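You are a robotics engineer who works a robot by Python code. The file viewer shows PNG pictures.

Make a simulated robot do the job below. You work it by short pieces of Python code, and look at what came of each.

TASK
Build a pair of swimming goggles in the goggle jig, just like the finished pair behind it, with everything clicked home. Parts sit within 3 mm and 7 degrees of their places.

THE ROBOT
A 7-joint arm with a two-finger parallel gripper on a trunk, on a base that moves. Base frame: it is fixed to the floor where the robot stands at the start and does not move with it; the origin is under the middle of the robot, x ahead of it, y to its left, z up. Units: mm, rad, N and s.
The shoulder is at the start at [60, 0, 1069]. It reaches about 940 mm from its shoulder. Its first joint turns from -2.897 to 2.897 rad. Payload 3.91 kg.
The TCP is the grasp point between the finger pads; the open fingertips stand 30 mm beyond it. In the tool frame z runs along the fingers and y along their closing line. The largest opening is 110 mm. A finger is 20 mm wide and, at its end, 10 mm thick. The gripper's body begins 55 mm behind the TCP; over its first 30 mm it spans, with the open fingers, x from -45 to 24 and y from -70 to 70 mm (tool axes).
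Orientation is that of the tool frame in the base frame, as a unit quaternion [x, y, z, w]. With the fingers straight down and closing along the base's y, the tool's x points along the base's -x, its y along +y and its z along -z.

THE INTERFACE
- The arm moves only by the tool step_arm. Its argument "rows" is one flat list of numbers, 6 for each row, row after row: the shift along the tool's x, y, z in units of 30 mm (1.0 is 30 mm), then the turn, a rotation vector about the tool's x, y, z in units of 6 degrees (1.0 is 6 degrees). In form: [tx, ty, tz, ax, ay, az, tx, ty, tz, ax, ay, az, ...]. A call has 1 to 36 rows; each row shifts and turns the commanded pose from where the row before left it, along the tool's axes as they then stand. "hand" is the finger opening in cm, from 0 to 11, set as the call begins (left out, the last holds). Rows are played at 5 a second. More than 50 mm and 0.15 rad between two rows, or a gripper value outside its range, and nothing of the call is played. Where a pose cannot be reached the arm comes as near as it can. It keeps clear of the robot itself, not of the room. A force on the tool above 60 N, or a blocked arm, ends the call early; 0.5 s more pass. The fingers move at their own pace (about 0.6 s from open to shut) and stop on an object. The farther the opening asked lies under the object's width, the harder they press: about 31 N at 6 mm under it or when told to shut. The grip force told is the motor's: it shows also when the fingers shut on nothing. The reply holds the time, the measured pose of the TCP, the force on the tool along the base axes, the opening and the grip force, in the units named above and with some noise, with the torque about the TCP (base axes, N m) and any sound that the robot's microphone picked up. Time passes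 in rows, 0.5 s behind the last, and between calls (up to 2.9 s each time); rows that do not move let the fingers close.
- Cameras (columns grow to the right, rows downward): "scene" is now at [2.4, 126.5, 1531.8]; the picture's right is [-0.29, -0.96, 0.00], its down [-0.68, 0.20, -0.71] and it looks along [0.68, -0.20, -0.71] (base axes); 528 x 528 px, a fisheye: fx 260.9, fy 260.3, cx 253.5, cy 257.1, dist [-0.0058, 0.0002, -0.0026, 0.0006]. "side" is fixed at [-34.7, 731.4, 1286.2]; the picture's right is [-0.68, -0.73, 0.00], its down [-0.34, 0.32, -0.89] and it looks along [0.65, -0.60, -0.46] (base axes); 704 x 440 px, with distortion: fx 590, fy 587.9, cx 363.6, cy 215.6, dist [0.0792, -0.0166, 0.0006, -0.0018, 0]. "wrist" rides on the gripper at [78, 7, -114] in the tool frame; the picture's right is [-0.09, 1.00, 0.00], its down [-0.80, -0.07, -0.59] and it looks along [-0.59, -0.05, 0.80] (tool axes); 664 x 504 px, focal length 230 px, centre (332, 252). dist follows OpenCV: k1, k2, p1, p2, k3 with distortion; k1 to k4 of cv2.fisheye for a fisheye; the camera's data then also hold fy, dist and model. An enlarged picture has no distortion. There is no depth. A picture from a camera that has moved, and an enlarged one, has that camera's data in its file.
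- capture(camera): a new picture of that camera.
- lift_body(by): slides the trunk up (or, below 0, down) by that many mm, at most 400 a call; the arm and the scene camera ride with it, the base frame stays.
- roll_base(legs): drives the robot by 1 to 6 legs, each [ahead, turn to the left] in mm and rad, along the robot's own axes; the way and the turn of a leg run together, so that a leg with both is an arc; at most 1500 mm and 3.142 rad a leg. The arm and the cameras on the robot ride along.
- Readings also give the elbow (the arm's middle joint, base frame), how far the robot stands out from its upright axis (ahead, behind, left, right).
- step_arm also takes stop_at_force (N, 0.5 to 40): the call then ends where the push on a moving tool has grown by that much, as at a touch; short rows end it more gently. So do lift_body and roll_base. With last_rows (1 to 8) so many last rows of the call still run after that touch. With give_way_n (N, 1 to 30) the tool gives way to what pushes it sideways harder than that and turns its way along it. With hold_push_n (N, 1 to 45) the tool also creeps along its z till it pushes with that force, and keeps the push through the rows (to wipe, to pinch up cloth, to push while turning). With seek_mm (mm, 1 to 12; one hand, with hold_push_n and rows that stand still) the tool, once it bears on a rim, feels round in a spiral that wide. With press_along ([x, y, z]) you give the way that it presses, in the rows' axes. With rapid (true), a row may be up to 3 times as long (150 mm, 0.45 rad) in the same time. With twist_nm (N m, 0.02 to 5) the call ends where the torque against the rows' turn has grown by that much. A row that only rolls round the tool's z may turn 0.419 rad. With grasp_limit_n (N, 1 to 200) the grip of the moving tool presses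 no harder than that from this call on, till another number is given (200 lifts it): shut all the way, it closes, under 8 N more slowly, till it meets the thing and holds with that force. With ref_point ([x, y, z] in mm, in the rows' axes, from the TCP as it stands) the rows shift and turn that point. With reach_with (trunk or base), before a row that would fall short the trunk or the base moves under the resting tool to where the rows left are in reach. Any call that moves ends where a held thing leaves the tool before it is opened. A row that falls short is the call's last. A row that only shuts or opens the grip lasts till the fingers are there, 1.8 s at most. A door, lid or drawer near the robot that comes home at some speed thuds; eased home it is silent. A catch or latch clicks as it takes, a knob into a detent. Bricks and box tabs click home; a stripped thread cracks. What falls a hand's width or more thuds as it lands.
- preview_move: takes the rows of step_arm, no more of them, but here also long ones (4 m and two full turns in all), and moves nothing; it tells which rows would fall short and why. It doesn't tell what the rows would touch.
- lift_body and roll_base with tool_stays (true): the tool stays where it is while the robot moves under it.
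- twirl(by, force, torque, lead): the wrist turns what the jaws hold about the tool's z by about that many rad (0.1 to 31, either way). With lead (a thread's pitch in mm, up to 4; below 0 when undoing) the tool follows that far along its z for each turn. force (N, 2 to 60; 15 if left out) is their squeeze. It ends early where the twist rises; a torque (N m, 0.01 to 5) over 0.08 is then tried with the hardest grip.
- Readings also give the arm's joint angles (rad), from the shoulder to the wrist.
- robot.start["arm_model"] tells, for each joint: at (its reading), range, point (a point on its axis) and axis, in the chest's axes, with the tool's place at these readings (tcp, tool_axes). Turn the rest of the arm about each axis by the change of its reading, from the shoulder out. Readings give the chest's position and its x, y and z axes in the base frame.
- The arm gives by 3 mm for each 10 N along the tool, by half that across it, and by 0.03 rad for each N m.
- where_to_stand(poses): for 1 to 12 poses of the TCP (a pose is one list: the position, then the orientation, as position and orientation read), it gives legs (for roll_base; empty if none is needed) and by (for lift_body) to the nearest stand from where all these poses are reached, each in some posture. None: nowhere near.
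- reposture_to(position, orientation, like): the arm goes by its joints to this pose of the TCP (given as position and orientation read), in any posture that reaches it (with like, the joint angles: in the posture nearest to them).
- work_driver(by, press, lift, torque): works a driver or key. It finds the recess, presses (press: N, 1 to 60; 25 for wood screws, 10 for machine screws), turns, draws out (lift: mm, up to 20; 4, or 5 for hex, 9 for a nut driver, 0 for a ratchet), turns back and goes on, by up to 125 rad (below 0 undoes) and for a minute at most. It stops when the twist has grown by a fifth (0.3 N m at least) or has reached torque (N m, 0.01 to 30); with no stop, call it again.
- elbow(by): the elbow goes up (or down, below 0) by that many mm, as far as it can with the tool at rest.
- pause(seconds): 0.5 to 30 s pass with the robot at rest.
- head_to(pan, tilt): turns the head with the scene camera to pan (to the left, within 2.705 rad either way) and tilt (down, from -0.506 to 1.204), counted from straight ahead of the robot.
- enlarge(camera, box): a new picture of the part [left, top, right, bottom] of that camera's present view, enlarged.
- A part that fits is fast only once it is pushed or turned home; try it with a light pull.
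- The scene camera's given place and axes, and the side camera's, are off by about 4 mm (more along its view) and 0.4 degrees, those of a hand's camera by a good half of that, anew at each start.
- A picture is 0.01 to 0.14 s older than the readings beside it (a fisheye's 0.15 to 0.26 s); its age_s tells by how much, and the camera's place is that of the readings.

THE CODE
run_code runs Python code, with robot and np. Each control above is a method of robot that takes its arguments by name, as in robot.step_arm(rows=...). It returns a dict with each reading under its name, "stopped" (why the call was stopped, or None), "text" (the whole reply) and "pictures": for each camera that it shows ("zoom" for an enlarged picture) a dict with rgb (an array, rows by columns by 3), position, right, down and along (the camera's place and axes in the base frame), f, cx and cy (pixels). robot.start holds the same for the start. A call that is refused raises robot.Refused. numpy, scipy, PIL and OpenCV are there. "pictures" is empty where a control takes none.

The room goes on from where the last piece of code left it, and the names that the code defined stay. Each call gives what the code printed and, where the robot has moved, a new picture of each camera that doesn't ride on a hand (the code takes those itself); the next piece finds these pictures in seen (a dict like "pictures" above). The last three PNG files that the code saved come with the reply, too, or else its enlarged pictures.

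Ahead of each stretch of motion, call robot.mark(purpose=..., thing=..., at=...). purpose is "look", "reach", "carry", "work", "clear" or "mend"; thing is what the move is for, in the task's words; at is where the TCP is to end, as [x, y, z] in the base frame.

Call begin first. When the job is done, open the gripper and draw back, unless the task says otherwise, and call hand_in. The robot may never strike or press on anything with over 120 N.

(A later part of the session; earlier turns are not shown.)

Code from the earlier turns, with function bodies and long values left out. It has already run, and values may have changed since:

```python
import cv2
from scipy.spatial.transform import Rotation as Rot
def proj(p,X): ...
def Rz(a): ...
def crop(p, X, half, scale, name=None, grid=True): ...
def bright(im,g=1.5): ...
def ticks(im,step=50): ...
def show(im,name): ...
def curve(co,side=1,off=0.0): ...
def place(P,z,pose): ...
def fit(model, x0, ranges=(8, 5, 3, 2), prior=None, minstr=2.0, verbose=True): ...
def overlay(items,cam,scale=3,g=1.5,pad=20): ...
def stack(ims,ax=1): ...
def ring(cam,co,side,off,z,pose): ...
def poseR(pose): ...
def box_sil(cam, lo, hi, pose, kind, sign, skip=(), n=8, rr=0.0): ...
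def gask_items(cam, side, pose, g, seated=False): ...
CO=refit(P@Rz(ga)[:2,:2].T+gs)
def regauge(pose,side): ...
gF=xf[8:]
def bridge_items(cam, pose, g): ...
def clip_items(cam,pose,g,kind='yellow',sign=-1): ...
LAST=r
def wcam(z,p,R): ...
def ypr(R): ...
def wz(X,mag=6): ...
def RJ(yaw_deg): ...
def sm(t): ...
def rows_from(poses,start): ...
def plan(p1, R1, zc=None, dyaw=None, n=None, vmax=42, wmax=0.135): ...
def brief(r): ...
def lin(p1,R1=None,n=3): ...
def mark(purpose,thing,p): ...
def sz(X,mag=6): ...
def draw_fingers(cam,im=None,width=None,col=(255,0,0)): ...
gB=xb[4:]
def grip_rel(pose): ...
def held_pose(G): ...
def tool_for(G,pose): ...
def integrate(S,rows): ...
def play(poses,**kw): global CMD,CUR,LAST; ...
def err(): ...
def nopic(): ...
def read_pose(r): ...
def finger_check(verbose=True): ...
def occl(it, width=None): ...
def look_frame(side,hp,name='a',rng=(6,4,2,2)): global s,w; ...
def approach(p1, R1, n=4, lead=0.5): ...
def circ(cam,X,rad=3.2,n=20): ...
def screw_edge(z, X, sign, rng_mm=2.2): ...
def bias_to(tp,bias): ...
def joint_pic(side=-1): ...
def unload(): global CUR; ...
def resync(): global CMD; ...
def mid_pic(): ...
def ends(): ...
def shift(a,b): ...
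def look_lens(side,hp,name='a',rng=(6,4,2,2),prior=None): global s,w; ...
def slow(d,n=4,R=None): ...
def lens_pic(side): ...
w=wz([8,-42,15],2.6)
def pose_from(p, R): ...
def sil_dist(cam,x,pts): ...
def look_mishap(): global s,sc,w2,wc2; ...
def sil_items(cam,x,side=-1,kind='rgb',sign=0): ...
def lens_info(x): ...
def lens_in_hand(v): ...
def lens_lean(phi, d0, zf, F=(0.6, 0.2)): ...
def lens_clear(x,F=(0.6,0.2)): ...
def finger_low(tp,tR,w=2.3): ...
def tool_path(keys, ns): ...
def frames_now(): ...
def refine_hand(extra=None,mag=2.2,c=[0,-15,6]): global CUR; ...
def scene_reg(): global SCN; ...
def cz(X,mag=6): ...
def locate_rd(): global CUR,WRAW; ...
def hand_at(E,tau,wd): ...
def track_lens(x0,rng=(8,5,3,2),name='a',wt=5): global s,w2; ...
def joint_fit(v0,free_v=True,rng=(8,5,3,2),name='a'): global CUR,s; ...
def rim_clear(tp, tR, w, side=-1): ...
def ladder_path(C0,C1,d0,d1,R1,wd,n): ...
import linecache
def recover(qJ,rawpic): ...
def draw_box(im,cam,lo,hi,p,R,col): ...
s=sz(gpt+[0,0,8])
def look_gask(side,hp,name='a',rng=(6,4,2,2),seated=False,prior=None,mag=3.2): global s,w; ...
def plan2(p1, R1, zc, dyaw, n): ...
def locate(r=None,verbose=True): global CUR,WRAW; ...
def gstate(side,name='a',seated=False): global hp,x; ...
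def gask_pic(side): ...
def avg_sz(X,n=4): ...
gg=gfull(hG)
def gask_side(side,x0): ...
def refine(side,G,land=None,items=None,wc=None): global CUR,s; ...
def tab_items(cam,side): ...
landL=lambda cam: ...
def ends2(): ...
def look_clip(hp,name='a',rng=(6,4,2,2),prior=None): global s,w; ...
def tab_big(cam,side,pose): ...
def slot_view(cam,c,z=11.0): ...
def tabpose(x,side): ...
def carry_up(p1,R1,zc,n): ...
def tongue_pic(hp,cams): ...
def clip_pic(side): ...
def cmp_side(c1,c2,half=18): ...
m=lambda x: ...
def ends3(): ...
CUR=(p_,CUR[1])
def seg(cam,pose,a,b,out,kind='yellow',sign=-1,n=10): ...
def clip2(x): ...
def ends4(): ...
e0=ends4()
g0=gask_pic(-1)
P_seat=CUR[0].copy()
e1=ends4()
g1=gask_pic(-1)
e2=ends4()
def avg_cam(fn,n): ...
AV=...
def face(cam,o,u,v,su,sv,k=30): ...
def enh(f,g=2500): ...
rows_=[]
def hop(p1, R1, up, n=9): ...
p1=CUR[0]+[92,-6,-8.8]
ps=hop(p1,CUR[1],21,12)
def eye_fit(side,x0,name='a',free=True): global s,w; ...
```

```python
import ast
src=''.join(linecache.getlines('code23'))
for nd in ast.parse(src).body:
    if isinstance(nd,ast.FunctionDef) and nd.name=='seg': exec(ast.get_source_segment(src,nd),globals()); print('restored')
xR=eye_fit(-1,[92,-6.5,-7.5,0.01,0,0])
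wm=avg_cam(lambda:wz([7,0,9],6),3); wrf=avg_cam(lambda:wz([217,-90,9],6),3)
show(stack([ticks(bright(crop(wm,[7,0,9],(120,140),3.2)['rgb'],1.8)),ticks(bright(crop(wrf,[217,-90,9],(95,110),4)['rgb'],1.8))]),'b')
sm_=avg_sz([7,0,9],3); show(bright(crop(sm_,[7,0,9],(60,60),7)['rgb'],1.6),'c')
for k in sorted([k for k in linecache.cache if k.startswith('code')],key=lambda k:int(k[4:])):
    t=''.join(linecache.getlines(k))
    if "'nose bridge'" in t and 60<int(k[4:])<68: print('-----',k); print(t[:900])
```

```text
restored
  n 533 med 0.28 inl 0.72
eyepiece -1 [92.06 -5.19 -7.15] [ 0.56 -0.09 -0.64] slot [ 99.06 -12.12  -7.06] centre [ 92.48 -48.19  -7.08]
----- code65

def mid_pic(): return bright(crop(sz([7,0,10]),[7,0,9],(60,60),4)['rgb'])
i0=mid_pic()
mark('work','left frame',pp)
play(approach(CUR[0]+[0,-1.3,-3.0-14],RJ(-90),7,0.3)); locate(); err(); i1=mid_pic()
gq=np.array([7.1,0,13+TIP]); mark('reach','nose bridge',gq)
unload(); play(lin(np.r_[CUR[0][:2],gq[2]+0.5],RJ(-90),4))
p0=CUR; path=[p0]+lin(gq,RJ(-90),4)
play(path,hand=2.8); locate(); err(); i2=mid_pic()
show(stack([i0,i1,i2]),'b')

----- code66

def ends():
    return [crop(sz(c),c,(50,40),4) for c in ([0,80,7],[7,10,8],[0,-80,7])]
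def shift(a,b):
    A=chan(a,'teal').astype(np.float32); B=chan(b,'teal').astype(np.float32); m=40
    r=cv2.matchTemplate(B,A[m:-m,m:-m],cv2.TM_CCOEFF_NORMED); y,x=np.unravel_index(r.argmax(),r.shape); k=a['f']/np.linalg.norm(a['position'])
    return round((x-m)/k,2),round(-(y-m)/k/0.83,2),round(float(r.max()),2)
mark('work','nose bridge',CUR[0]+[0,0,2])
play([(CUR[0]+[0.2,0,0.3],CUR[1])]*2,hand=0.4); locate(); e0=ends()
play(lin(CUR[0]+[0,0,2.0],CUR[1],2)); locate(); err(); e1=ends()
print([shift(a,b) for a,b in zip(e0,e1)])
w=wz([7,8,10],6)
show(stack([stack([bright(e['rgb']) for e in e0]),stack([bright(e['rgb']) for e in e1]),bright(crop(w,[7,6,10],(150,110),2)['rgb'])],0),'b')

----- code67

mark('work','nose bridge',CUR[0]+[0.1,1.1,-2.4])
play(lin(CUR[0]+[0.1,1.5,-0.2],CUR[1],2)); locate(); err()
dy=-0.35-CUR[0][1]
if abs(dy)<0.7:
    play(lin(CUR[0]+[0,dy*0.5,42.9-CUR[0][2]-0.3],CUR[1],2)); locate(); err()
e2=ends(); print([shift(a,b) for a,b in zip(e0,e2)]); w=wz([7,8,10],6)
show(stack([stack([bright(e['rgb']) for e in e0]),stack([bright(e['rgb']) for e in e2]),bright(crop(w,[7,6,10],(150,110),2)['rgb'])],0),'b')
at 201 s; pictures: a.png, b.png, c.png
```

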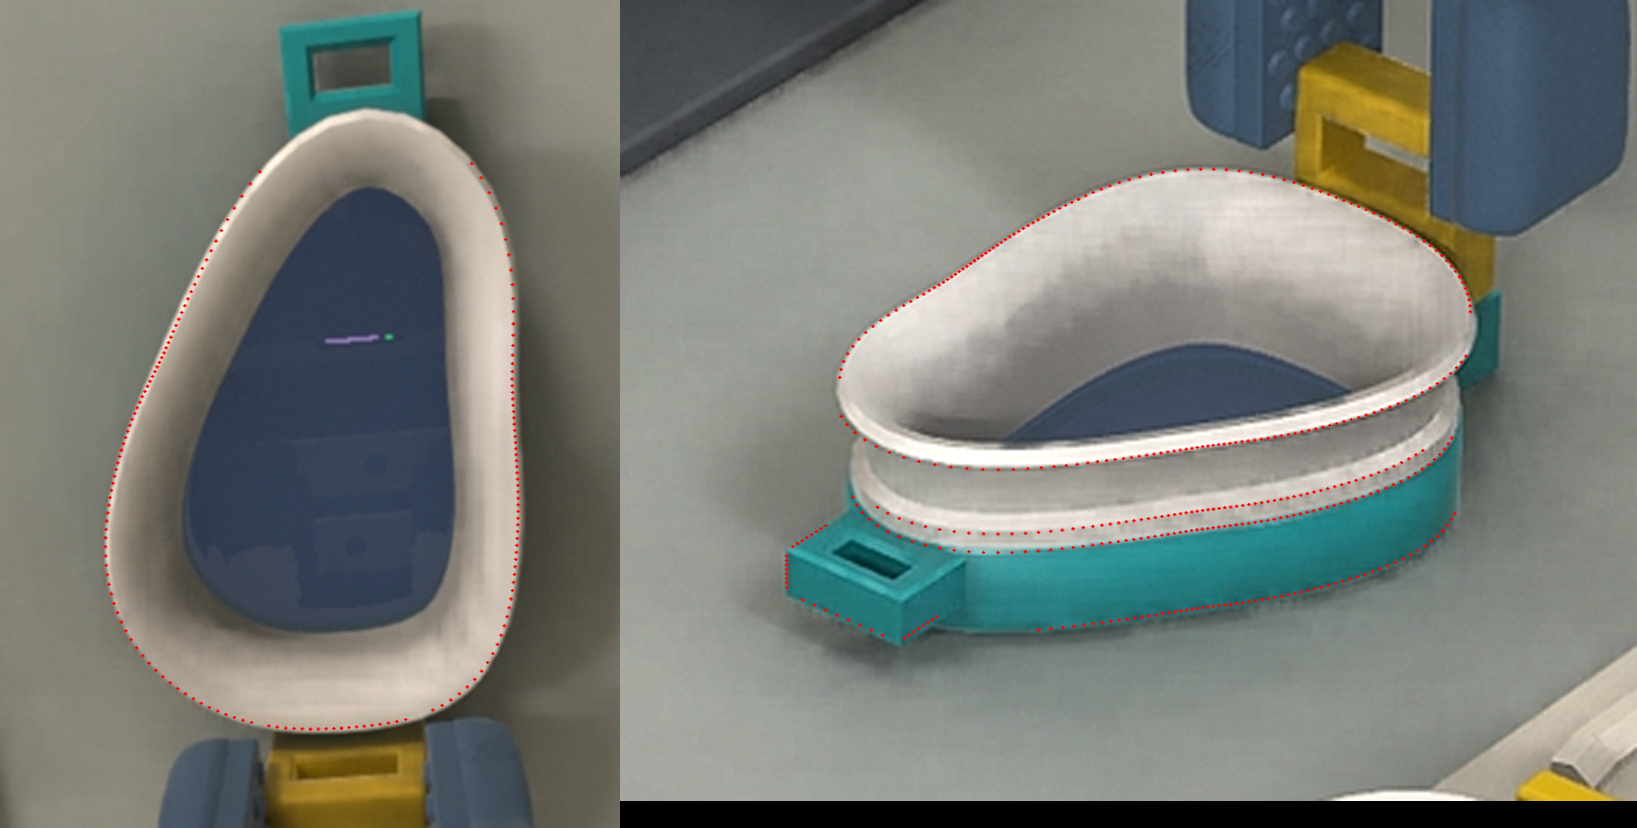

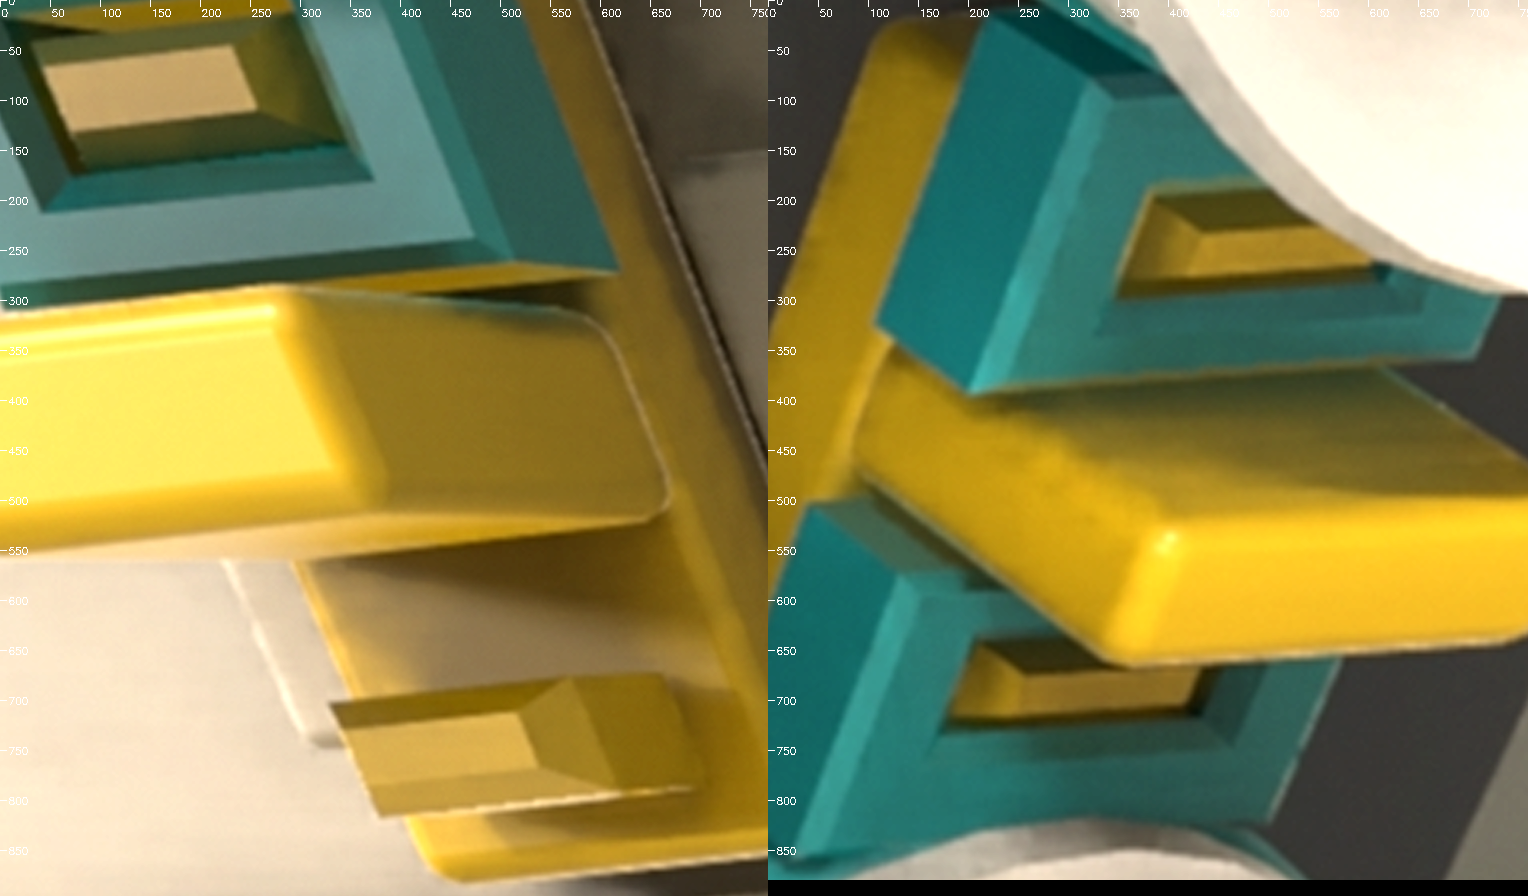

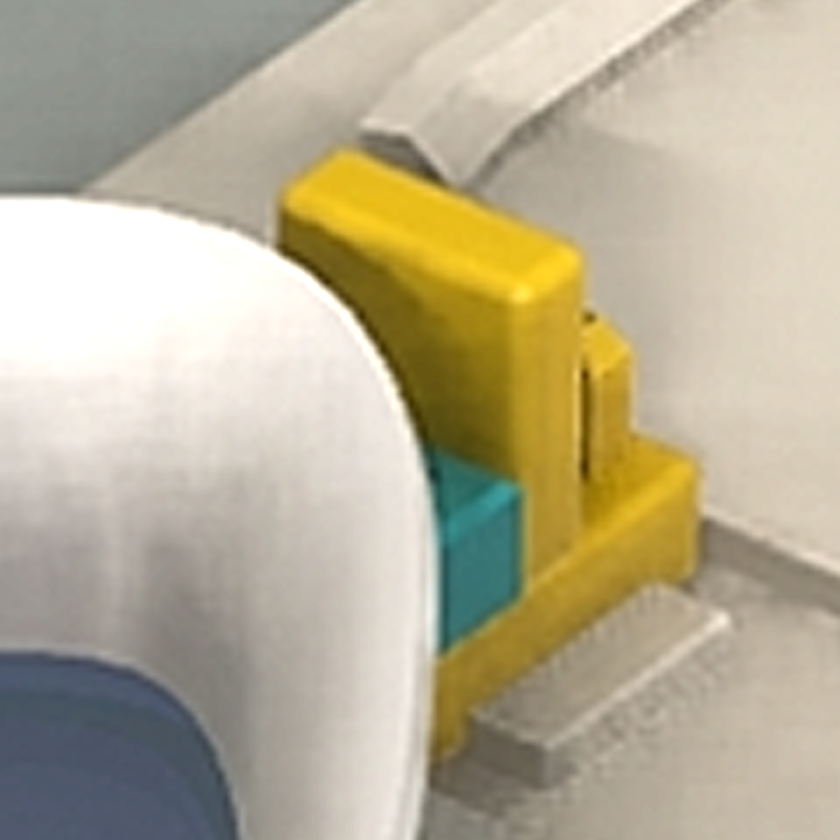

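```python
gp=np.array([0.5,81.5,56.0]); mark('mend','left eyepiece',gp); p_=CUR[0].copy()
play([CUR],hand=3.5)
if LAST['width']>31 and LAST['stopped'] is None:
    ps=plan(gp+[0,0,13],RJ(-90.5),zc=76,n=9); print([np.round(p_,0) for p_,_ in ps])
    play(ps); locate(); err(); x=look_clip(np.array([0.5,80.1,11.1,-0.01]))
    gp=np.array([x[0]+0.1,x[1]+1.5,56.0])
    play(approach(gp,RJ(-90.5),3,0.6)); locate(); err()
    if abs(CUR[0][0]-gp[0])<1.0 and abs(CUR[0][2]-gp[2])<1.5:
        play([CUR]*2,hand=1.2); locate()
show(bright(sz([30,0,5],4)['rgb'],1.4),'b')
```

```text
time: 201.5 | position: [610.0, 92.8, 802.7] | contact_force: [0.1, -0.2, 0.1] | mean force: [0.15, -0.13, 0.37] | torque: [-0.02, -0.02, 0.03] | width: 34.9 | finger_force: 0.2 | joints allow a turn about the tool's z of: [2.269, -5.411]
[array([ 93., -86.,  54.]), array([ 89., -80.,  69.]), array([ 77., -57.,  76.]), array([ 59., -25.,  76.]), array([39., 11., 76.]), array([21., 45., 76.]), array([ 7., 70., 73.]), array([ 1., 81., 70.]), array([ 0., 82., 69.])]
time: 203.7 | position: [495.5, 247.3, 827.0] | contact_force: [-0.5, -0.2, 0.2] | torque: [0.01, -0.01, -0.01] | width: 34.9 | finger_force: 0.0 | joints allow a turn about the tool's z of: [1.92, -6.109]
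screws ['j0', 'j1', 'r0', 'r1', 'l2', 'l3'] rms px 0.16 
 TCP [ 0.62 81.85 69.48] ypr [-90.46   0.02   0.02] 
 vs reading [0.67 0.79 0.18] [0.02 0.02 0.07] sd [0.08 0.12 0.15] [0.09 0.05 0.01]
 actual-cmd [ 2.43 -0.95  0.29] [-0.35  0.02  0.04] q [-0.764, 0.721, -0.403, 2.079, 0.623, 0.461, 1.463] chest [70.7, 4.1, 1069.7]
  n 101 med 0.34 inl 0.69
clip [ 0.49 80.   10.99] [-0.61]
time: 204.6 | position: [495.0, 246.7, 810.7] | contact_force: [0.0, 0.2, -0.3] | torque: [-0.04, 0.04, -0.02] | width: 34.9 | finger_force: 0.0 | joints allow a turn about the tool's z of: [1.92, -6.109]
screws ['j0', 'j1', 'r0', 'l2', 'l3'] rms px 0.18 
 TCP [-0.64 81.33 54.46] ypr [-90.46   0.08   0.05] 
 vs reading [-0.02  0.8   1.46] [-0.01 -0.03  0.06] sd [0.07 0.11 0.15] [0.1  0.05 0.01]
 actual-cmd [ 1.19 -1.12 -1.25] [-0.32  0.1   0.09] q [-0.74, 0.75, -0.372, 2.077, 0.646, 0.428, 1.442] chest [70.6, 4.2, 1069.7]
at 205 s; pictures: scene, side, a.png, b.png
```

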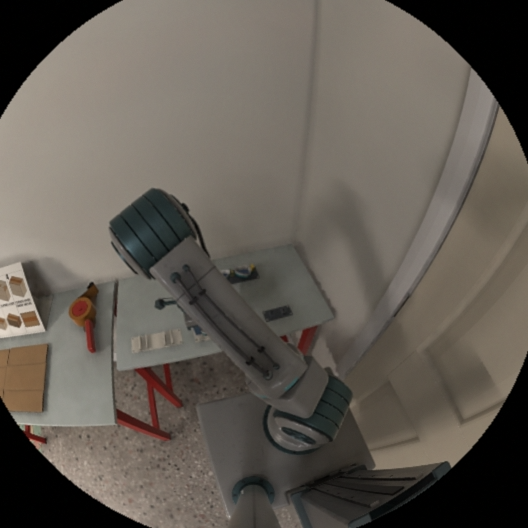

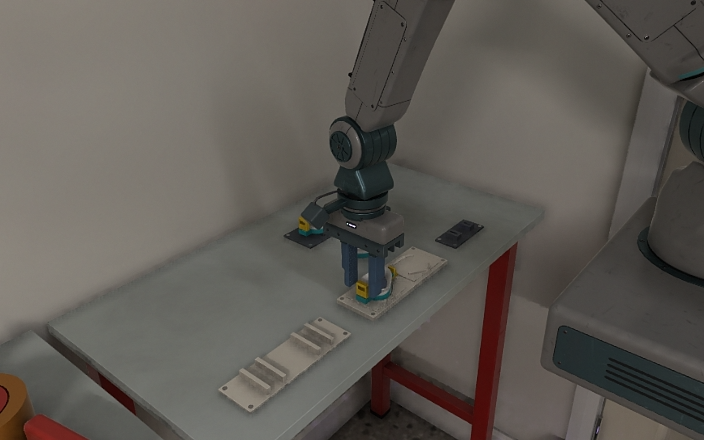

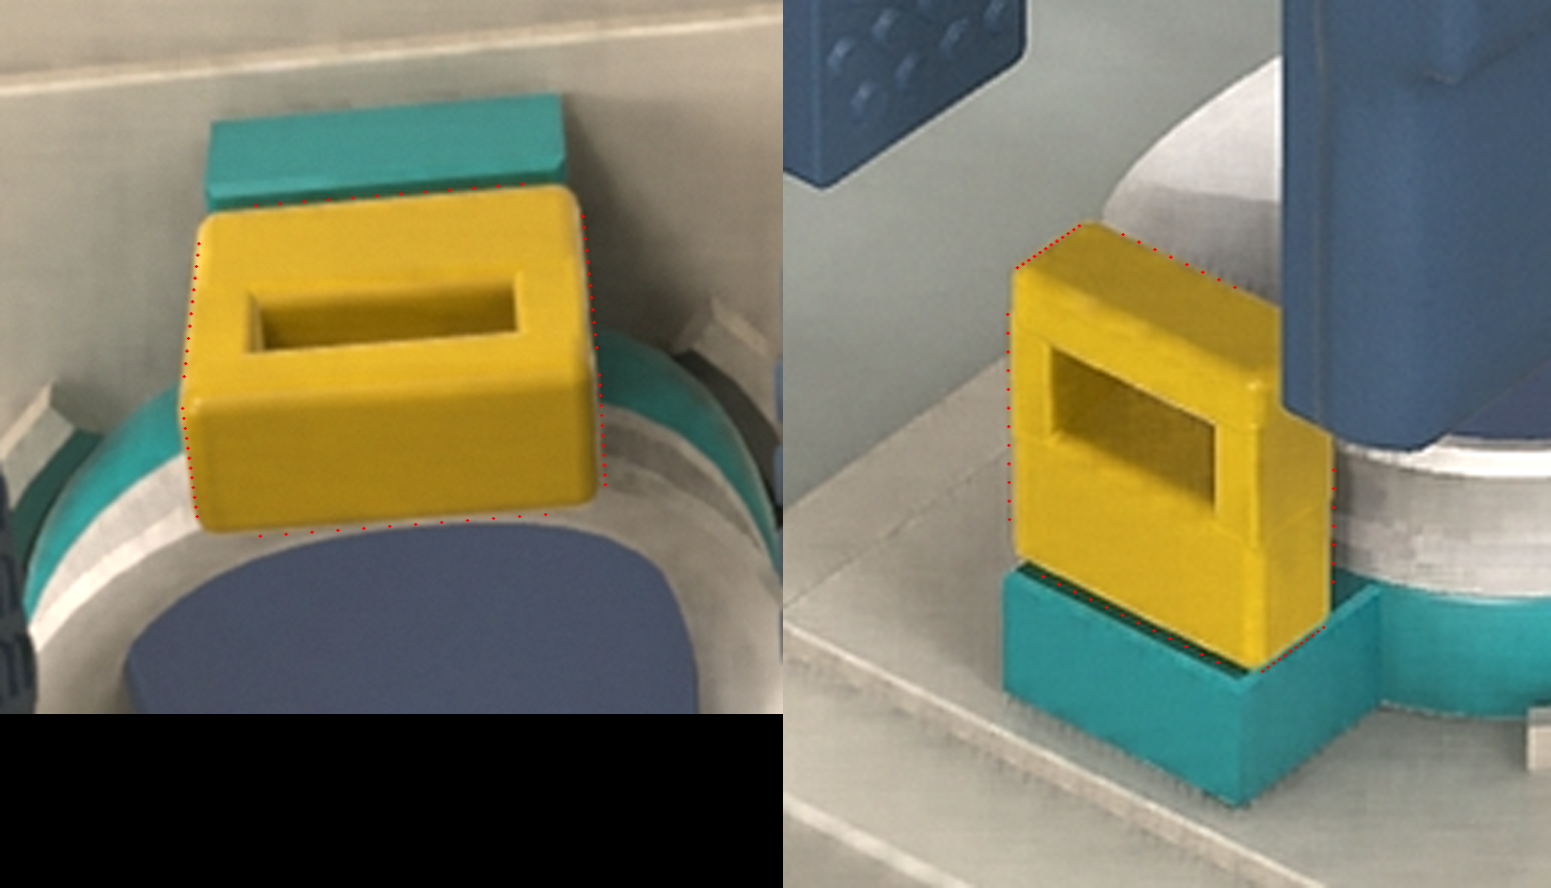

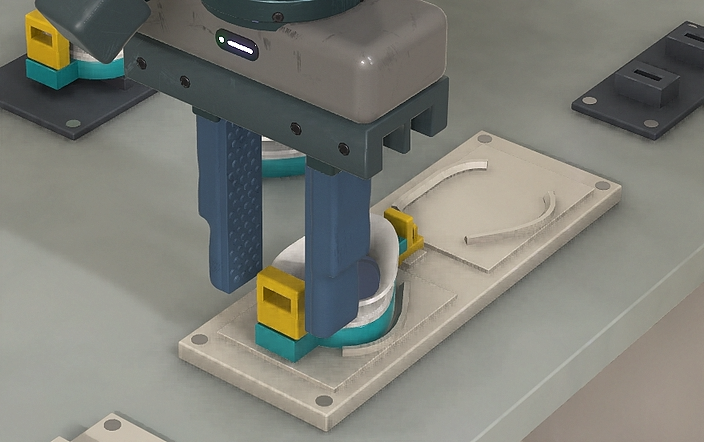

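```python
play([(CUR[0]+[0.9,0,0.6],CUR[1])]*3,hand=1.2); locate(); err()
if 18<LAST['width']<20 and np.abs(LAST['contact_force']).max()<6:
    p1=np.array([92,CUR[0][1]+8,CUR[0][2]-9.6]); mark('mend','left eyepiece',p1)
    r=play(hop(p1,CUR[1],21,12)); locate(); err()
    xLe=eye_fit(1,[91.5,9,-7.5,-0.01,0,0])
sm_=avg_sz([7,0,9],2); show(bright(crop(sm_,[7,0,9],(60,60),7)['rgb'],1.6),'c')
```

```text
time: 205.7 | position: [494.7, 247.2, 812.5] | contact_force: [-0.9, 0.1, 0.6] | mean force: [-0.35, 0.11, 0.26] | torque: [-0.03, 0.05, -0.03] | width: 18.5 | finger_force: 30.8 | joints allow a turn about the tool's z of: [1.92, -6.109]
screws ['j0', 'j1', 'r0', 'l2', 'l3'] rms px 0.15 
 TCP [ 0.23 81.45 55.36] ypr [-90.56  -0.05   0.13] 
 vs reading [1.08 0.38 0.55] [0.03 0.04 0.05] sd [0.07 0.11 0.15] [0.1  0.05 0.01]
 actual-cmd [ 1.16 -1.   -0.96] [-0.41 -0.03  0.17] q [-0.742, 0.75, -0.375, 2.075, 0.644, 0.433, 1.445] chest [70.6, 4.1, 1069.7]
time: 208.4 | position: [586.0, 267.0, 804.1] | contact_force: [0.4, 0.0, -0.4] | torque: [-0.01, -0.04, -0.01] | width: 18.5 | finger_force: 31.0 | joints allow a turn about the tool's z of: [1.92, -5.76]
screws ['j0', 'j1', 'l3'] rms px 0.08 
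 TCP [92.27 89.75 46.35] ypr [-90.47   0.13   0.05] 
 vs reading [-0.03  1.64 -0.06] [ 0.05 -0.02  0.05] sd [0.12 0.14 0.27] [0.11 0.09 0.06]
 actual-cmd [ 1.46 -1.37 -0.64] [-0.33  0.15  0.09] q [-0.681, 0.904, -0.421, 1.754, 0.593, 0.614, 1.489] chest [70.8, 4.2, 1069.7]
  n 148 med 0.12 inl 0.83
eyepiece 1 [91.59 10.8  -5.22] [0.31 0.19 0.09] slot [98.48 17.84 -5.21] centre [91.36 53.8  -5.08]
at 208 s; pictures: scene, side, a.png, c.png
```

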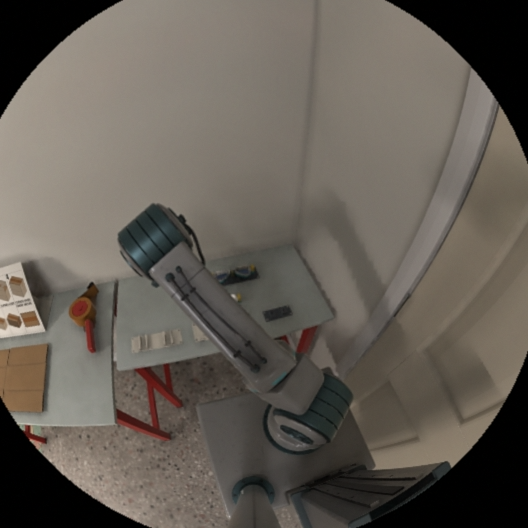

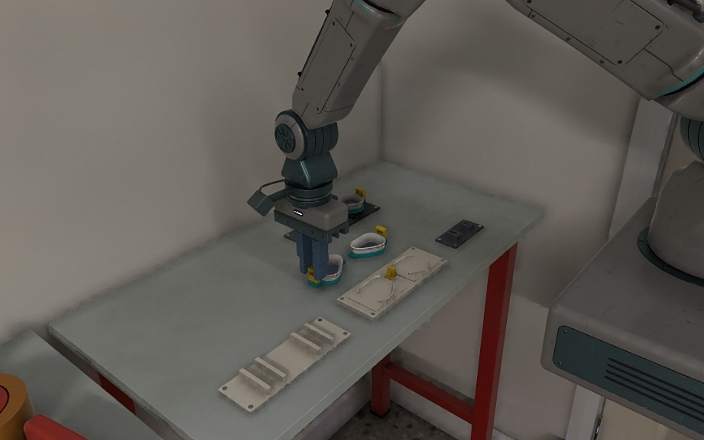

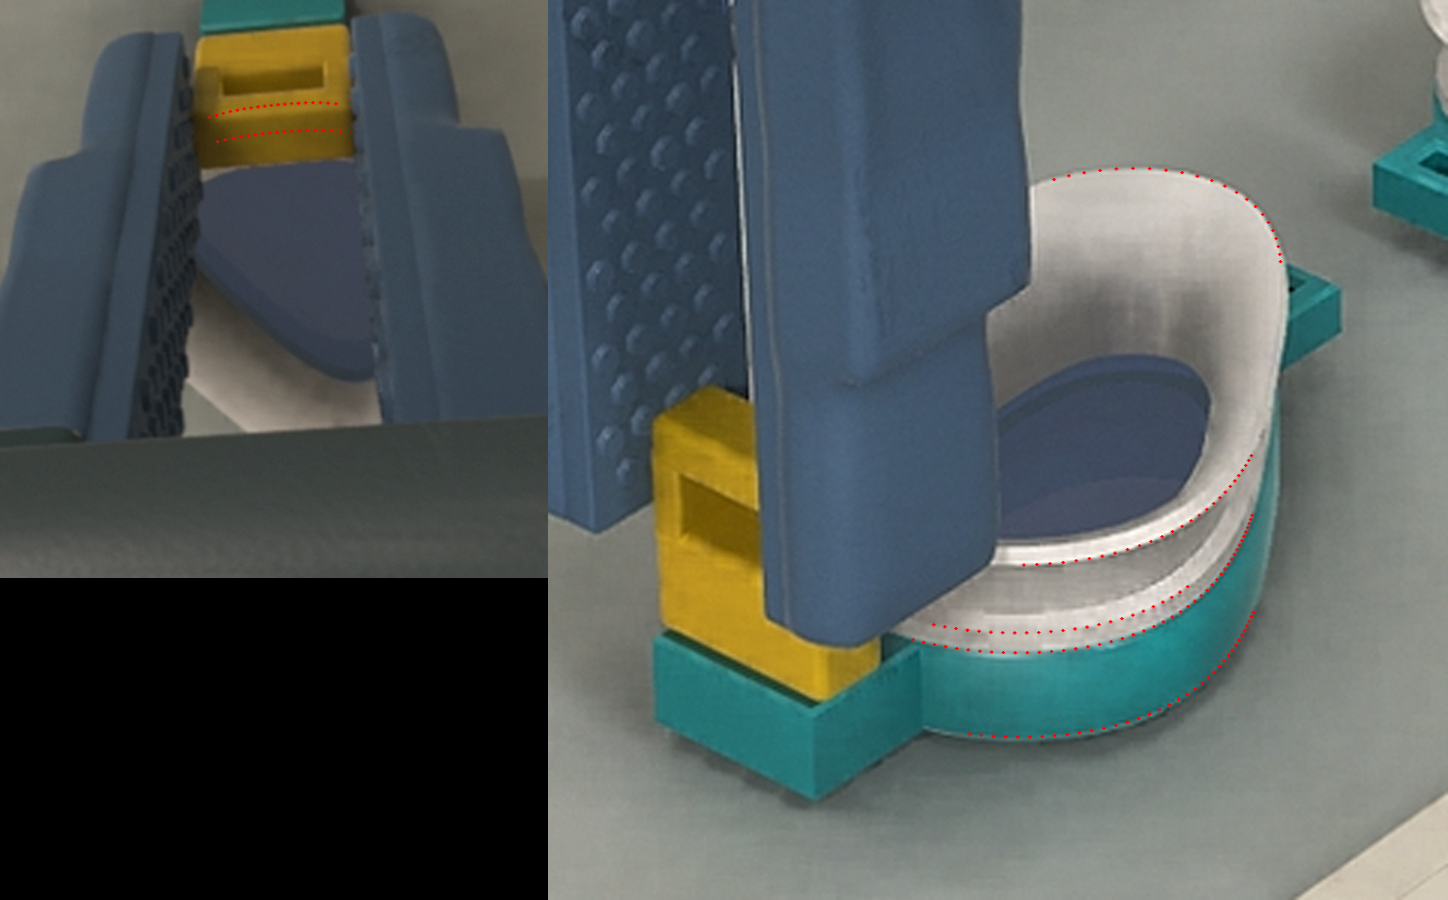

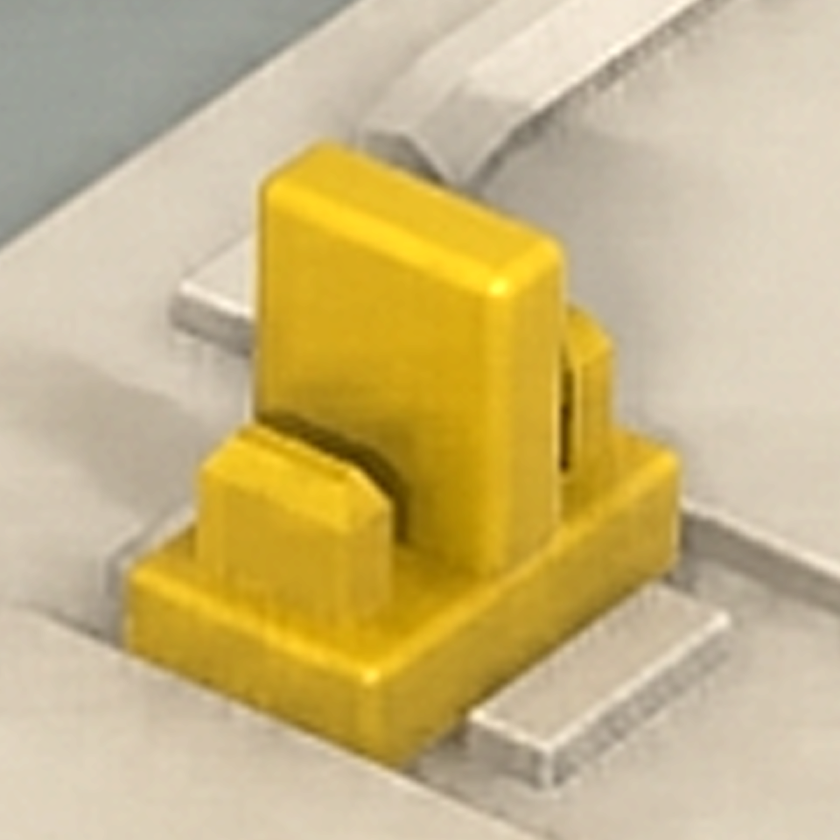

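```python
def br_items(cam,x,inpocket=True):
    it=box_sil(cam,[-gB[3],-gB[4],11],[gB[3],gB[4],gB[5]],x,'yellow',-1,skip=[(2,0)],rr=0.5)
    return it+(box_sil(cam,[-gB[0],-gB[1],2],[gB[0],gB[1],gB[2]],x,'yellow',-1,skip=[(2,0)],rr=0.5) if inpocket else box_sil(cam,[-gB[0],-gB[1],0],[gB[0],gB[1],gB[2]],x,'yellow',-1,rr=0.5))
def look_bridge(hp,inpocket,name='a',prior=None):
    global w,s
    c=hp[:3]+[0,0,8]; w=wz(c,6); s=sz(c); m=lambda x:occl(br_items(w,x,inpocket)+br_items(s,x,inpocket)); x=fit(m,hp,(8,5,3,2),prior=prior)
    print('bridge',x[:3],np.degrees(x[3:])); show(stack([overlay(m(x),w,2.5,pad=50),overlay(m(x),s,5,pad=35)]),name); return x
gp=np.array([7.2,0.5,40.5]); mark('mend','nose bridge',gp)
play([(CUR[0]+[0,0,-1.0],CUR[1])]*2,hand=3.2)
if LAST['width']>29 and LAST['stopped'] is None:
    ps=plan(gp+[0,0,15],RJ(-90),zc=73,n=9); print([np.round(p_,0) for p_,_ in ps])
    play(ps); locate(); err(); xb=look_bridge(np.array([7.2,0.5,-0.1,0]),True)
    gp=np.r_[xb[:2],40.5]
    if np.linalg.norm(gp[:2]-[7,0.3])<1.5:
        play(approach(gp,RJ(-90+np.degrees(xb[3])),4,0.6),hand=2.4); locate(); err()
show(bright(sz([60,0,5],4)['rgb'],1.4),'b')
```

```text
time: 209.2 | position: [585.3, 268.0, 801.3] | contact_force: [-0.8, -0.8, 0.1] | torque: [-0.01, 0.0, -0.06] | width: 31.9 | finger_force: 0.0 | joints allow a turn about the tool's z of: [1.92, -5.76]
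[array([92., 90., 53.]), array([89., 86., 66.]), array([78., 74., 73.]), array([61., 57., 73.]), array([43., 38., 73.]), array([26., 20., 72.]), array([13.,  7., 66.]), array([ 7.,  1., 59.]), array([ 7.,  0., 56.])]
time: 211.3 | position: [512.2, 168.3, 813.5] | contact_force: [-0.1, 0.8, -0.8] | torque: [-0.01, -0.01, 0.02] | width: 31.9 | finger_force: 0.1 | joints allow a turn about the tool's z of: [2.269, -5.934]
screws ['j0', 'j1', 'r0', 'r1'] rms px 0.07 
 TCP [ 7.15  0.64 55.66] ypr [-89.88  -0.32  -0.01] 
 vs reading [ 1.54  0.14 -0.15] [ 0.01 -0.03 -0.01] sd [0.08 0.11 0.19] [0.1  0.05 0.01]
 actual-cmd [ 0.92 -0.76 -0.58] [-0.21 -0.17  0.08] q [-0.543, 0.719, -0.346, 2.143, 0.632, 0.379, 1.251] chest [70.7, 4.2, 1069.7]
  n 114 med 0.20 inl 0.89
bridge [ 7.46  0.47 -0.05] [-0.07]
time: 212.5 | position: [515.3, 168.0, 797.1] | contact_force: [-0.6, 0.5, 0.4] | torque: [-0.01, -0.04, -0.01] | width: 23.9 | finger_force: 0.0 | joints allow a turn about the tool's z of: [2.269, -5.934]
screws ['j0', 'j1', 'r1'] rms px 0.07 
 TCP [ 7.98  0.44 40.6 ] ypr [-89.9    0.13  -0.18] 
 vs reading [-0.66  0.65  1.19] [ 0.06  0.07 -0.02] sd [0.08 0.09 0.2 ] [0.11 0.07 0.02]
 actual-cmd [ 1.42 -0.84 -0.49] [-0.04 -0.04 -0.1 ] q [-0.503, 0.75, -0.302, 2.136, 0.658, 0.342, 1.22] chest [70.8, 4.2, 1069.7]
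at 212 s; pictures: scene, side, a.png, b.png
```

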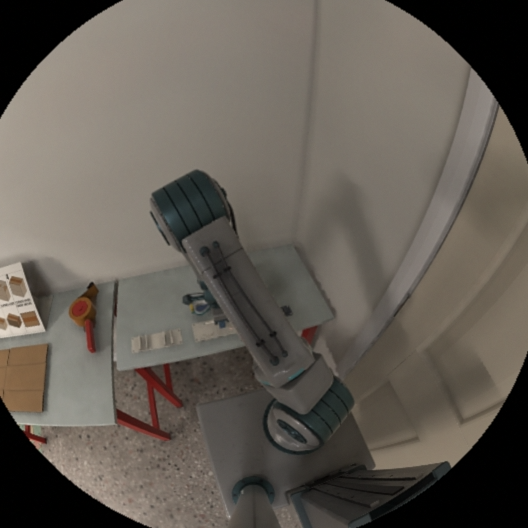

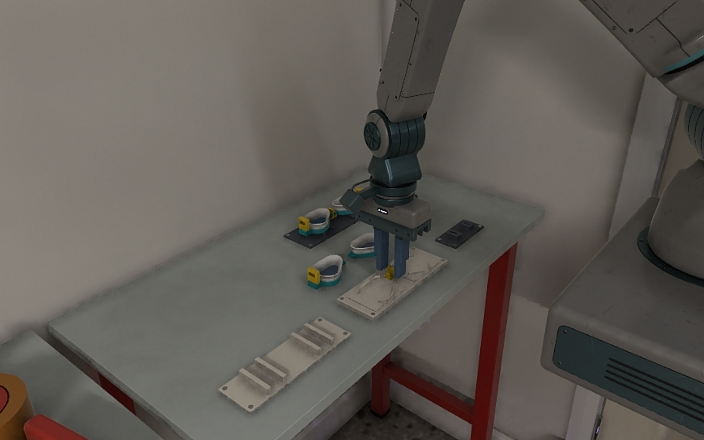

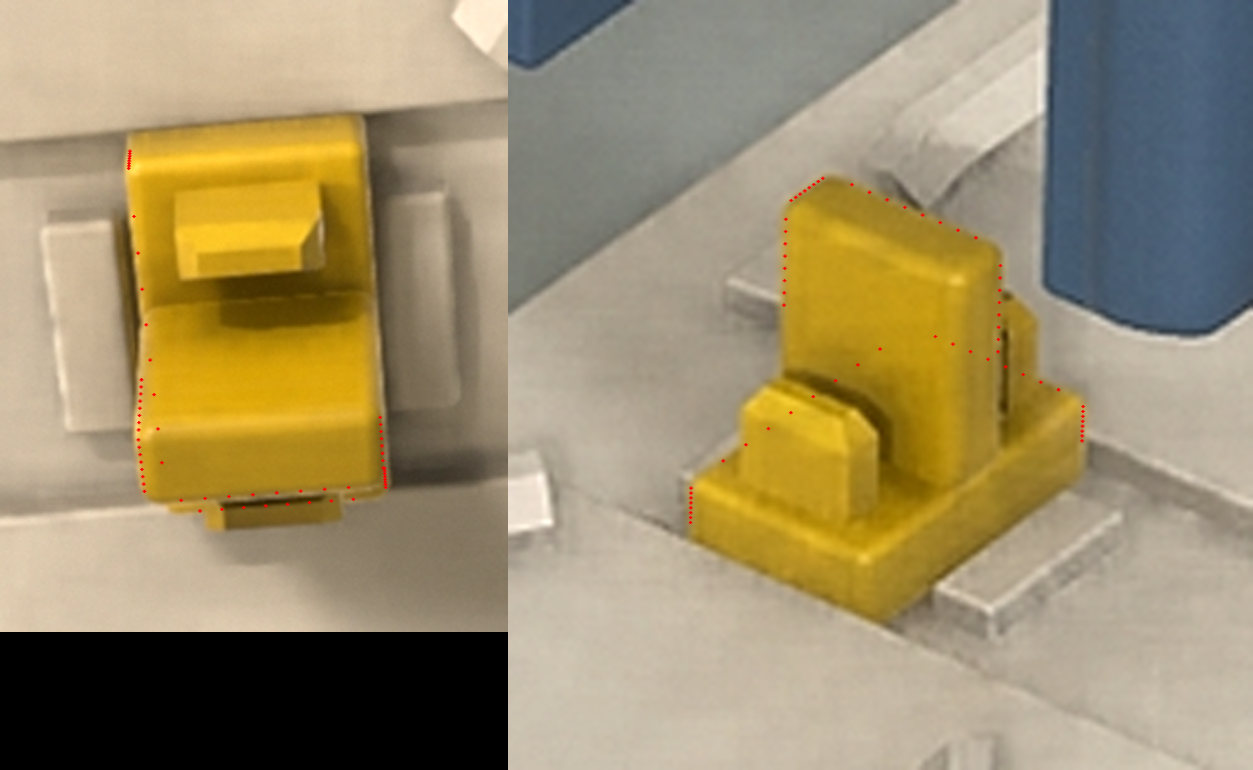

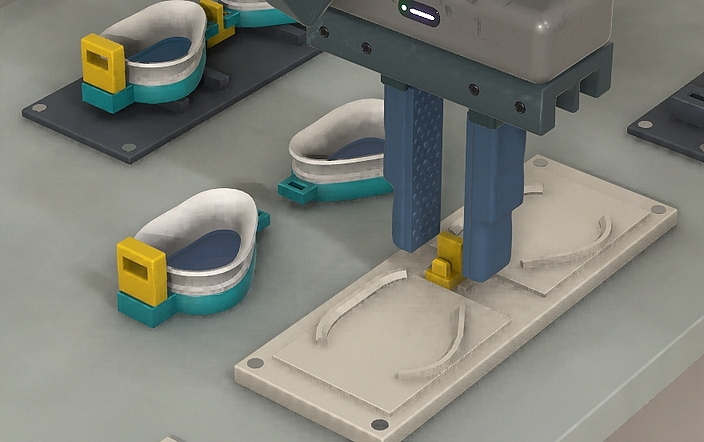

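```python
play([(CUR[0]+[-0.5,0,0],CUR[1])]*3,hand=0.4); locate(); err()
if 10<LAST['width']<12.5:
    G=grip_rel(np.r_[CUR[0][0],xb[1],-0.05,np.radians(ypr(CUR[1])[0]+90),0,0]); print(G[0])
    p0_,Ra_=CUR; pu=np.array([6.9,0.0,p0_[2]+9.5]); ps=[(p0_+[0,0,3],Ra_),(np.r_[(p0_[:2]+pu[:2])/2,p0_[2]+7.5],Ra_),(pu,Ra_)]
    wv=np.array([0.3,0.7,1,1,1,1,1,1,1,0.7,0.3]); ps+=[(pu,Ra_@Rz(-a_)) for a_ in np.cumsum(wv)/wv.sum()*np.pi]
    tp,tR=tool_for(G,np.array([6.9,0,5.0,np.pi])); ps+=[((pu+tp)/2,tR),(tp,tR)]
    mark('mend','nose bridge',tp-[0,0,5])
    play(ps); locate(); err(); hp=held_pose(G); print('bridge by grip',hp[:3],np.degrees(hp[3:]))
    xb=look_bridge(np.r_[hp[:3],hp[3]-np.pi*np.sign(hp[3])],False); show(bright(WRAW['rgb'],1.2),'b')
```

```text
time: 213.4 | position: [514.5, 167.0, 799.9] | contact_force: [-2.0, -1.2, 2.9] | mean force: [-0.5, 0.31, 2.29] | torque: [0.02, 0.02, 0.0] | width: 11.0 | finger_force: 23.0 | joints allow a turn about the tool's z of: [2.269, -5.934]
screws ['j0', 'j1', 'r1'] rms px 0.04 
 TCP [ 7.66  0.45 41.42] ypr [-89.91   0.07  -0.08] 
 vs reading [-0.05  1.54 -0.79] [-0.    0.01 -0.03] sd [0.08 0.09 0.19] [0.1  0.07 0.02]
 actual-cmd [ 1.6  -0.83  0.33] [-0.05 -0.1  -0.  ] q [-0.503, 0.749, -0.304, 2.136, 0.656, 0.344, 1.222] chest [70.5, 4.0, 1069.7]
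[-0.03 -0.06 41.47]
time: 216.9 | position: [513.4, 165.3, 804.0] | contact_force: [0.1, -0.1, 0.5] | torque: [-0.01, 0.01, 0.01] | width: 11.0 | finger_force: 22.1 | joints allow a turn about the tool's z of: [5.411, -2.793]
screws ['j2', 'j3', 'r1'] rms px 0.08 
 TCP [ 6.65 -0.85 46.24] ypr [89.7  -0.    0.16] 
 vs reading [ 0.26  1.78 -0.06] [ 0.06 -0.09 -0.1 ] sd [0.09 0.1  0.21] [0.11 0.08 0.02]
 actual-cmd [ 1.35 -1.69  0.1 ] [-0.35 -0.03  0.07] q [0.007, 0.735, 0.295, 2.14, -0.602, 0.349, -0.777] chest [70.7, 4.0, 1069.7]
bridge by grip [ 6.6  -0.82  4.77] [179.7   -0.07  -0.08]
  n 65 med 0.33 inl 0.71
bridge [ 6.99 -1.    5.08] [-1.64]
at 217 s; pictures: scene, side, a.png, b.png
```

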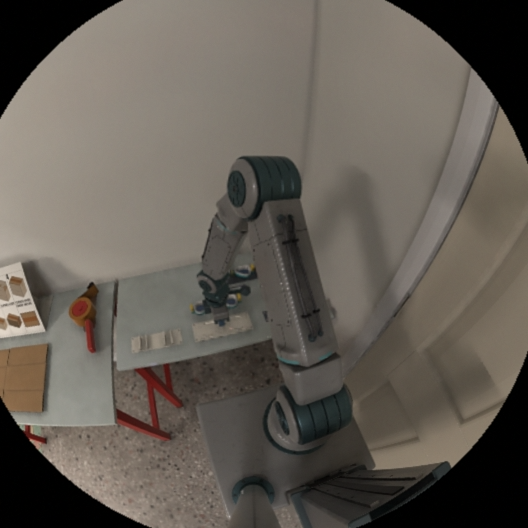

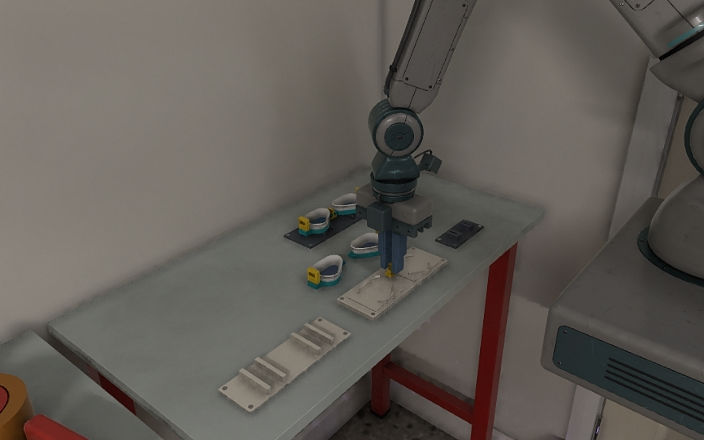

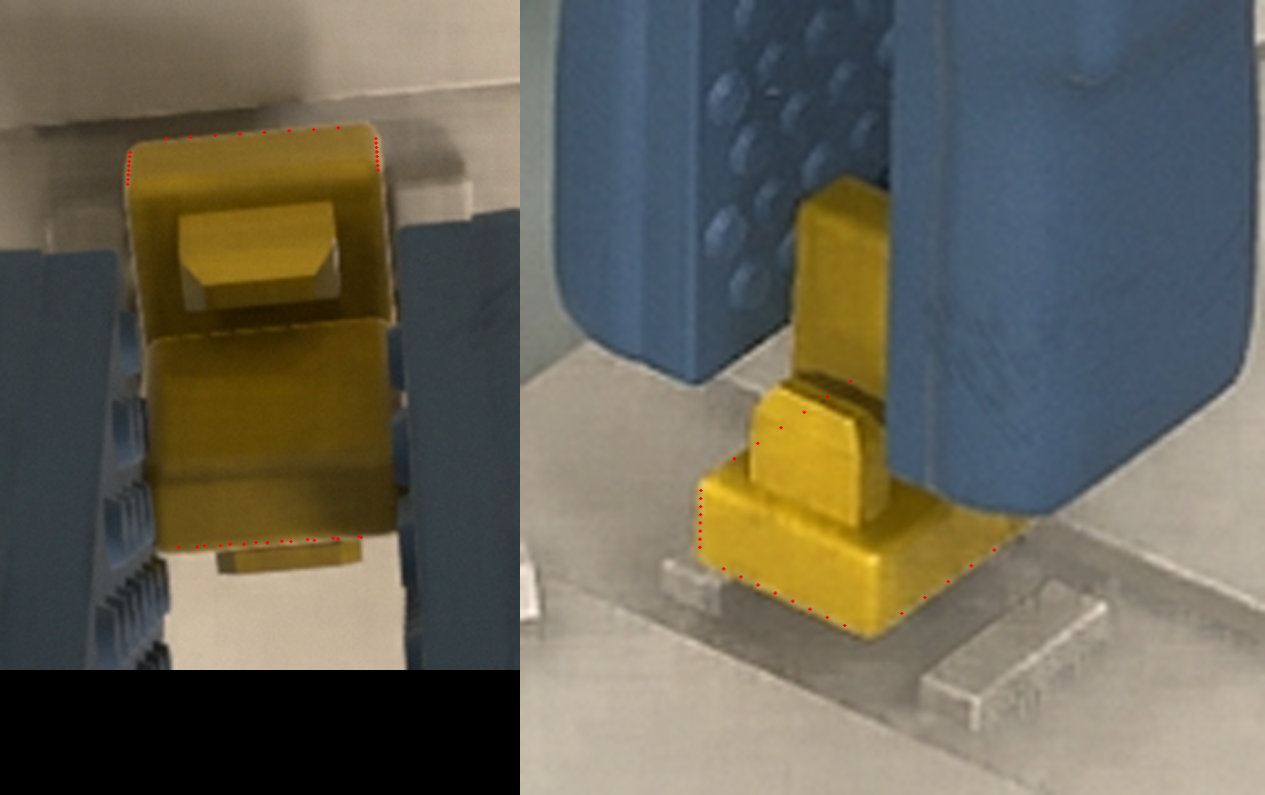

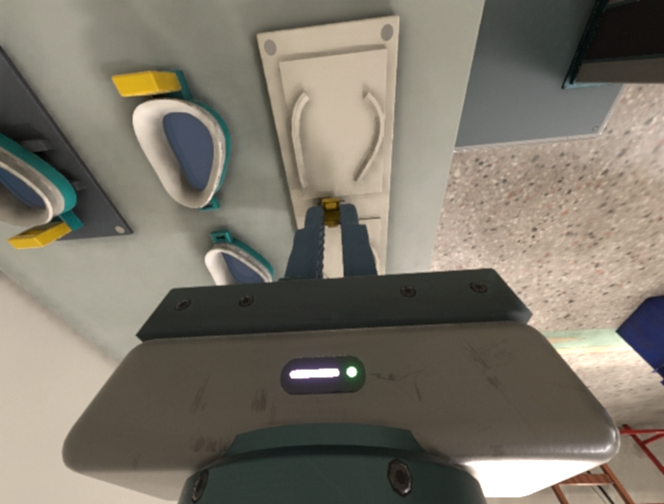

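```python
G=grip_rel(np.r_[6.75,-0.9,4.85,hp[3:]])
r=play(approach(CUR[0]+[0.1,0.75,-4.7],Rz(np.radians(0.2))@CUR[1],4,0.5)); locate(); err(); hp=held_pose(G); print('bridge by grip',hp[:3],np.degrees(hp[3:]))
show(stack([bright(crop(wz([7,0,6],6),[7,0,6],(120,140),2.5)['rgb'],1.6),bright(crop(sz([7,0,6]),[7,0,6],(60,58),6)['rgb'],1.5)]),'a')
```

```text
time: 217.9 | position: [513.6, 167.6, 797.1] | contact_force: [1.3, 0.1, 1.8] | torque: [0.03, 0.01, -0.01] | width: 11.0 | finger_force: 23.1 | joints allow a turn about the tool's z of: [5.411, -2.793]
screws ['j2', 'j3', 'r1'] rms px 0.05 
 TCP [ 6.68 -0.25 41.1 ] ypr [89.74 -0.05  0.14] 
 vs reading [-0.23  0.12  1.7 ] [ 0.02 -0.1  -0.06] sd [0.08 0.08 0.21] [0.1  0.07 0.02]
 actual-cmd [ 1.28 -1.85 -0.34] [-0.51 -0.07  0.06] q [-0.002, 0.745, 0.286, 2.136, -0.607, 0.34, -0.771] chest [70.6, 4.0, 1069.7]
bridge by grip [ 6.78 -0.34 -0.29] [179.74  -0.02  -0.06]
at 218 s; pictures: scene, side, a.png
```

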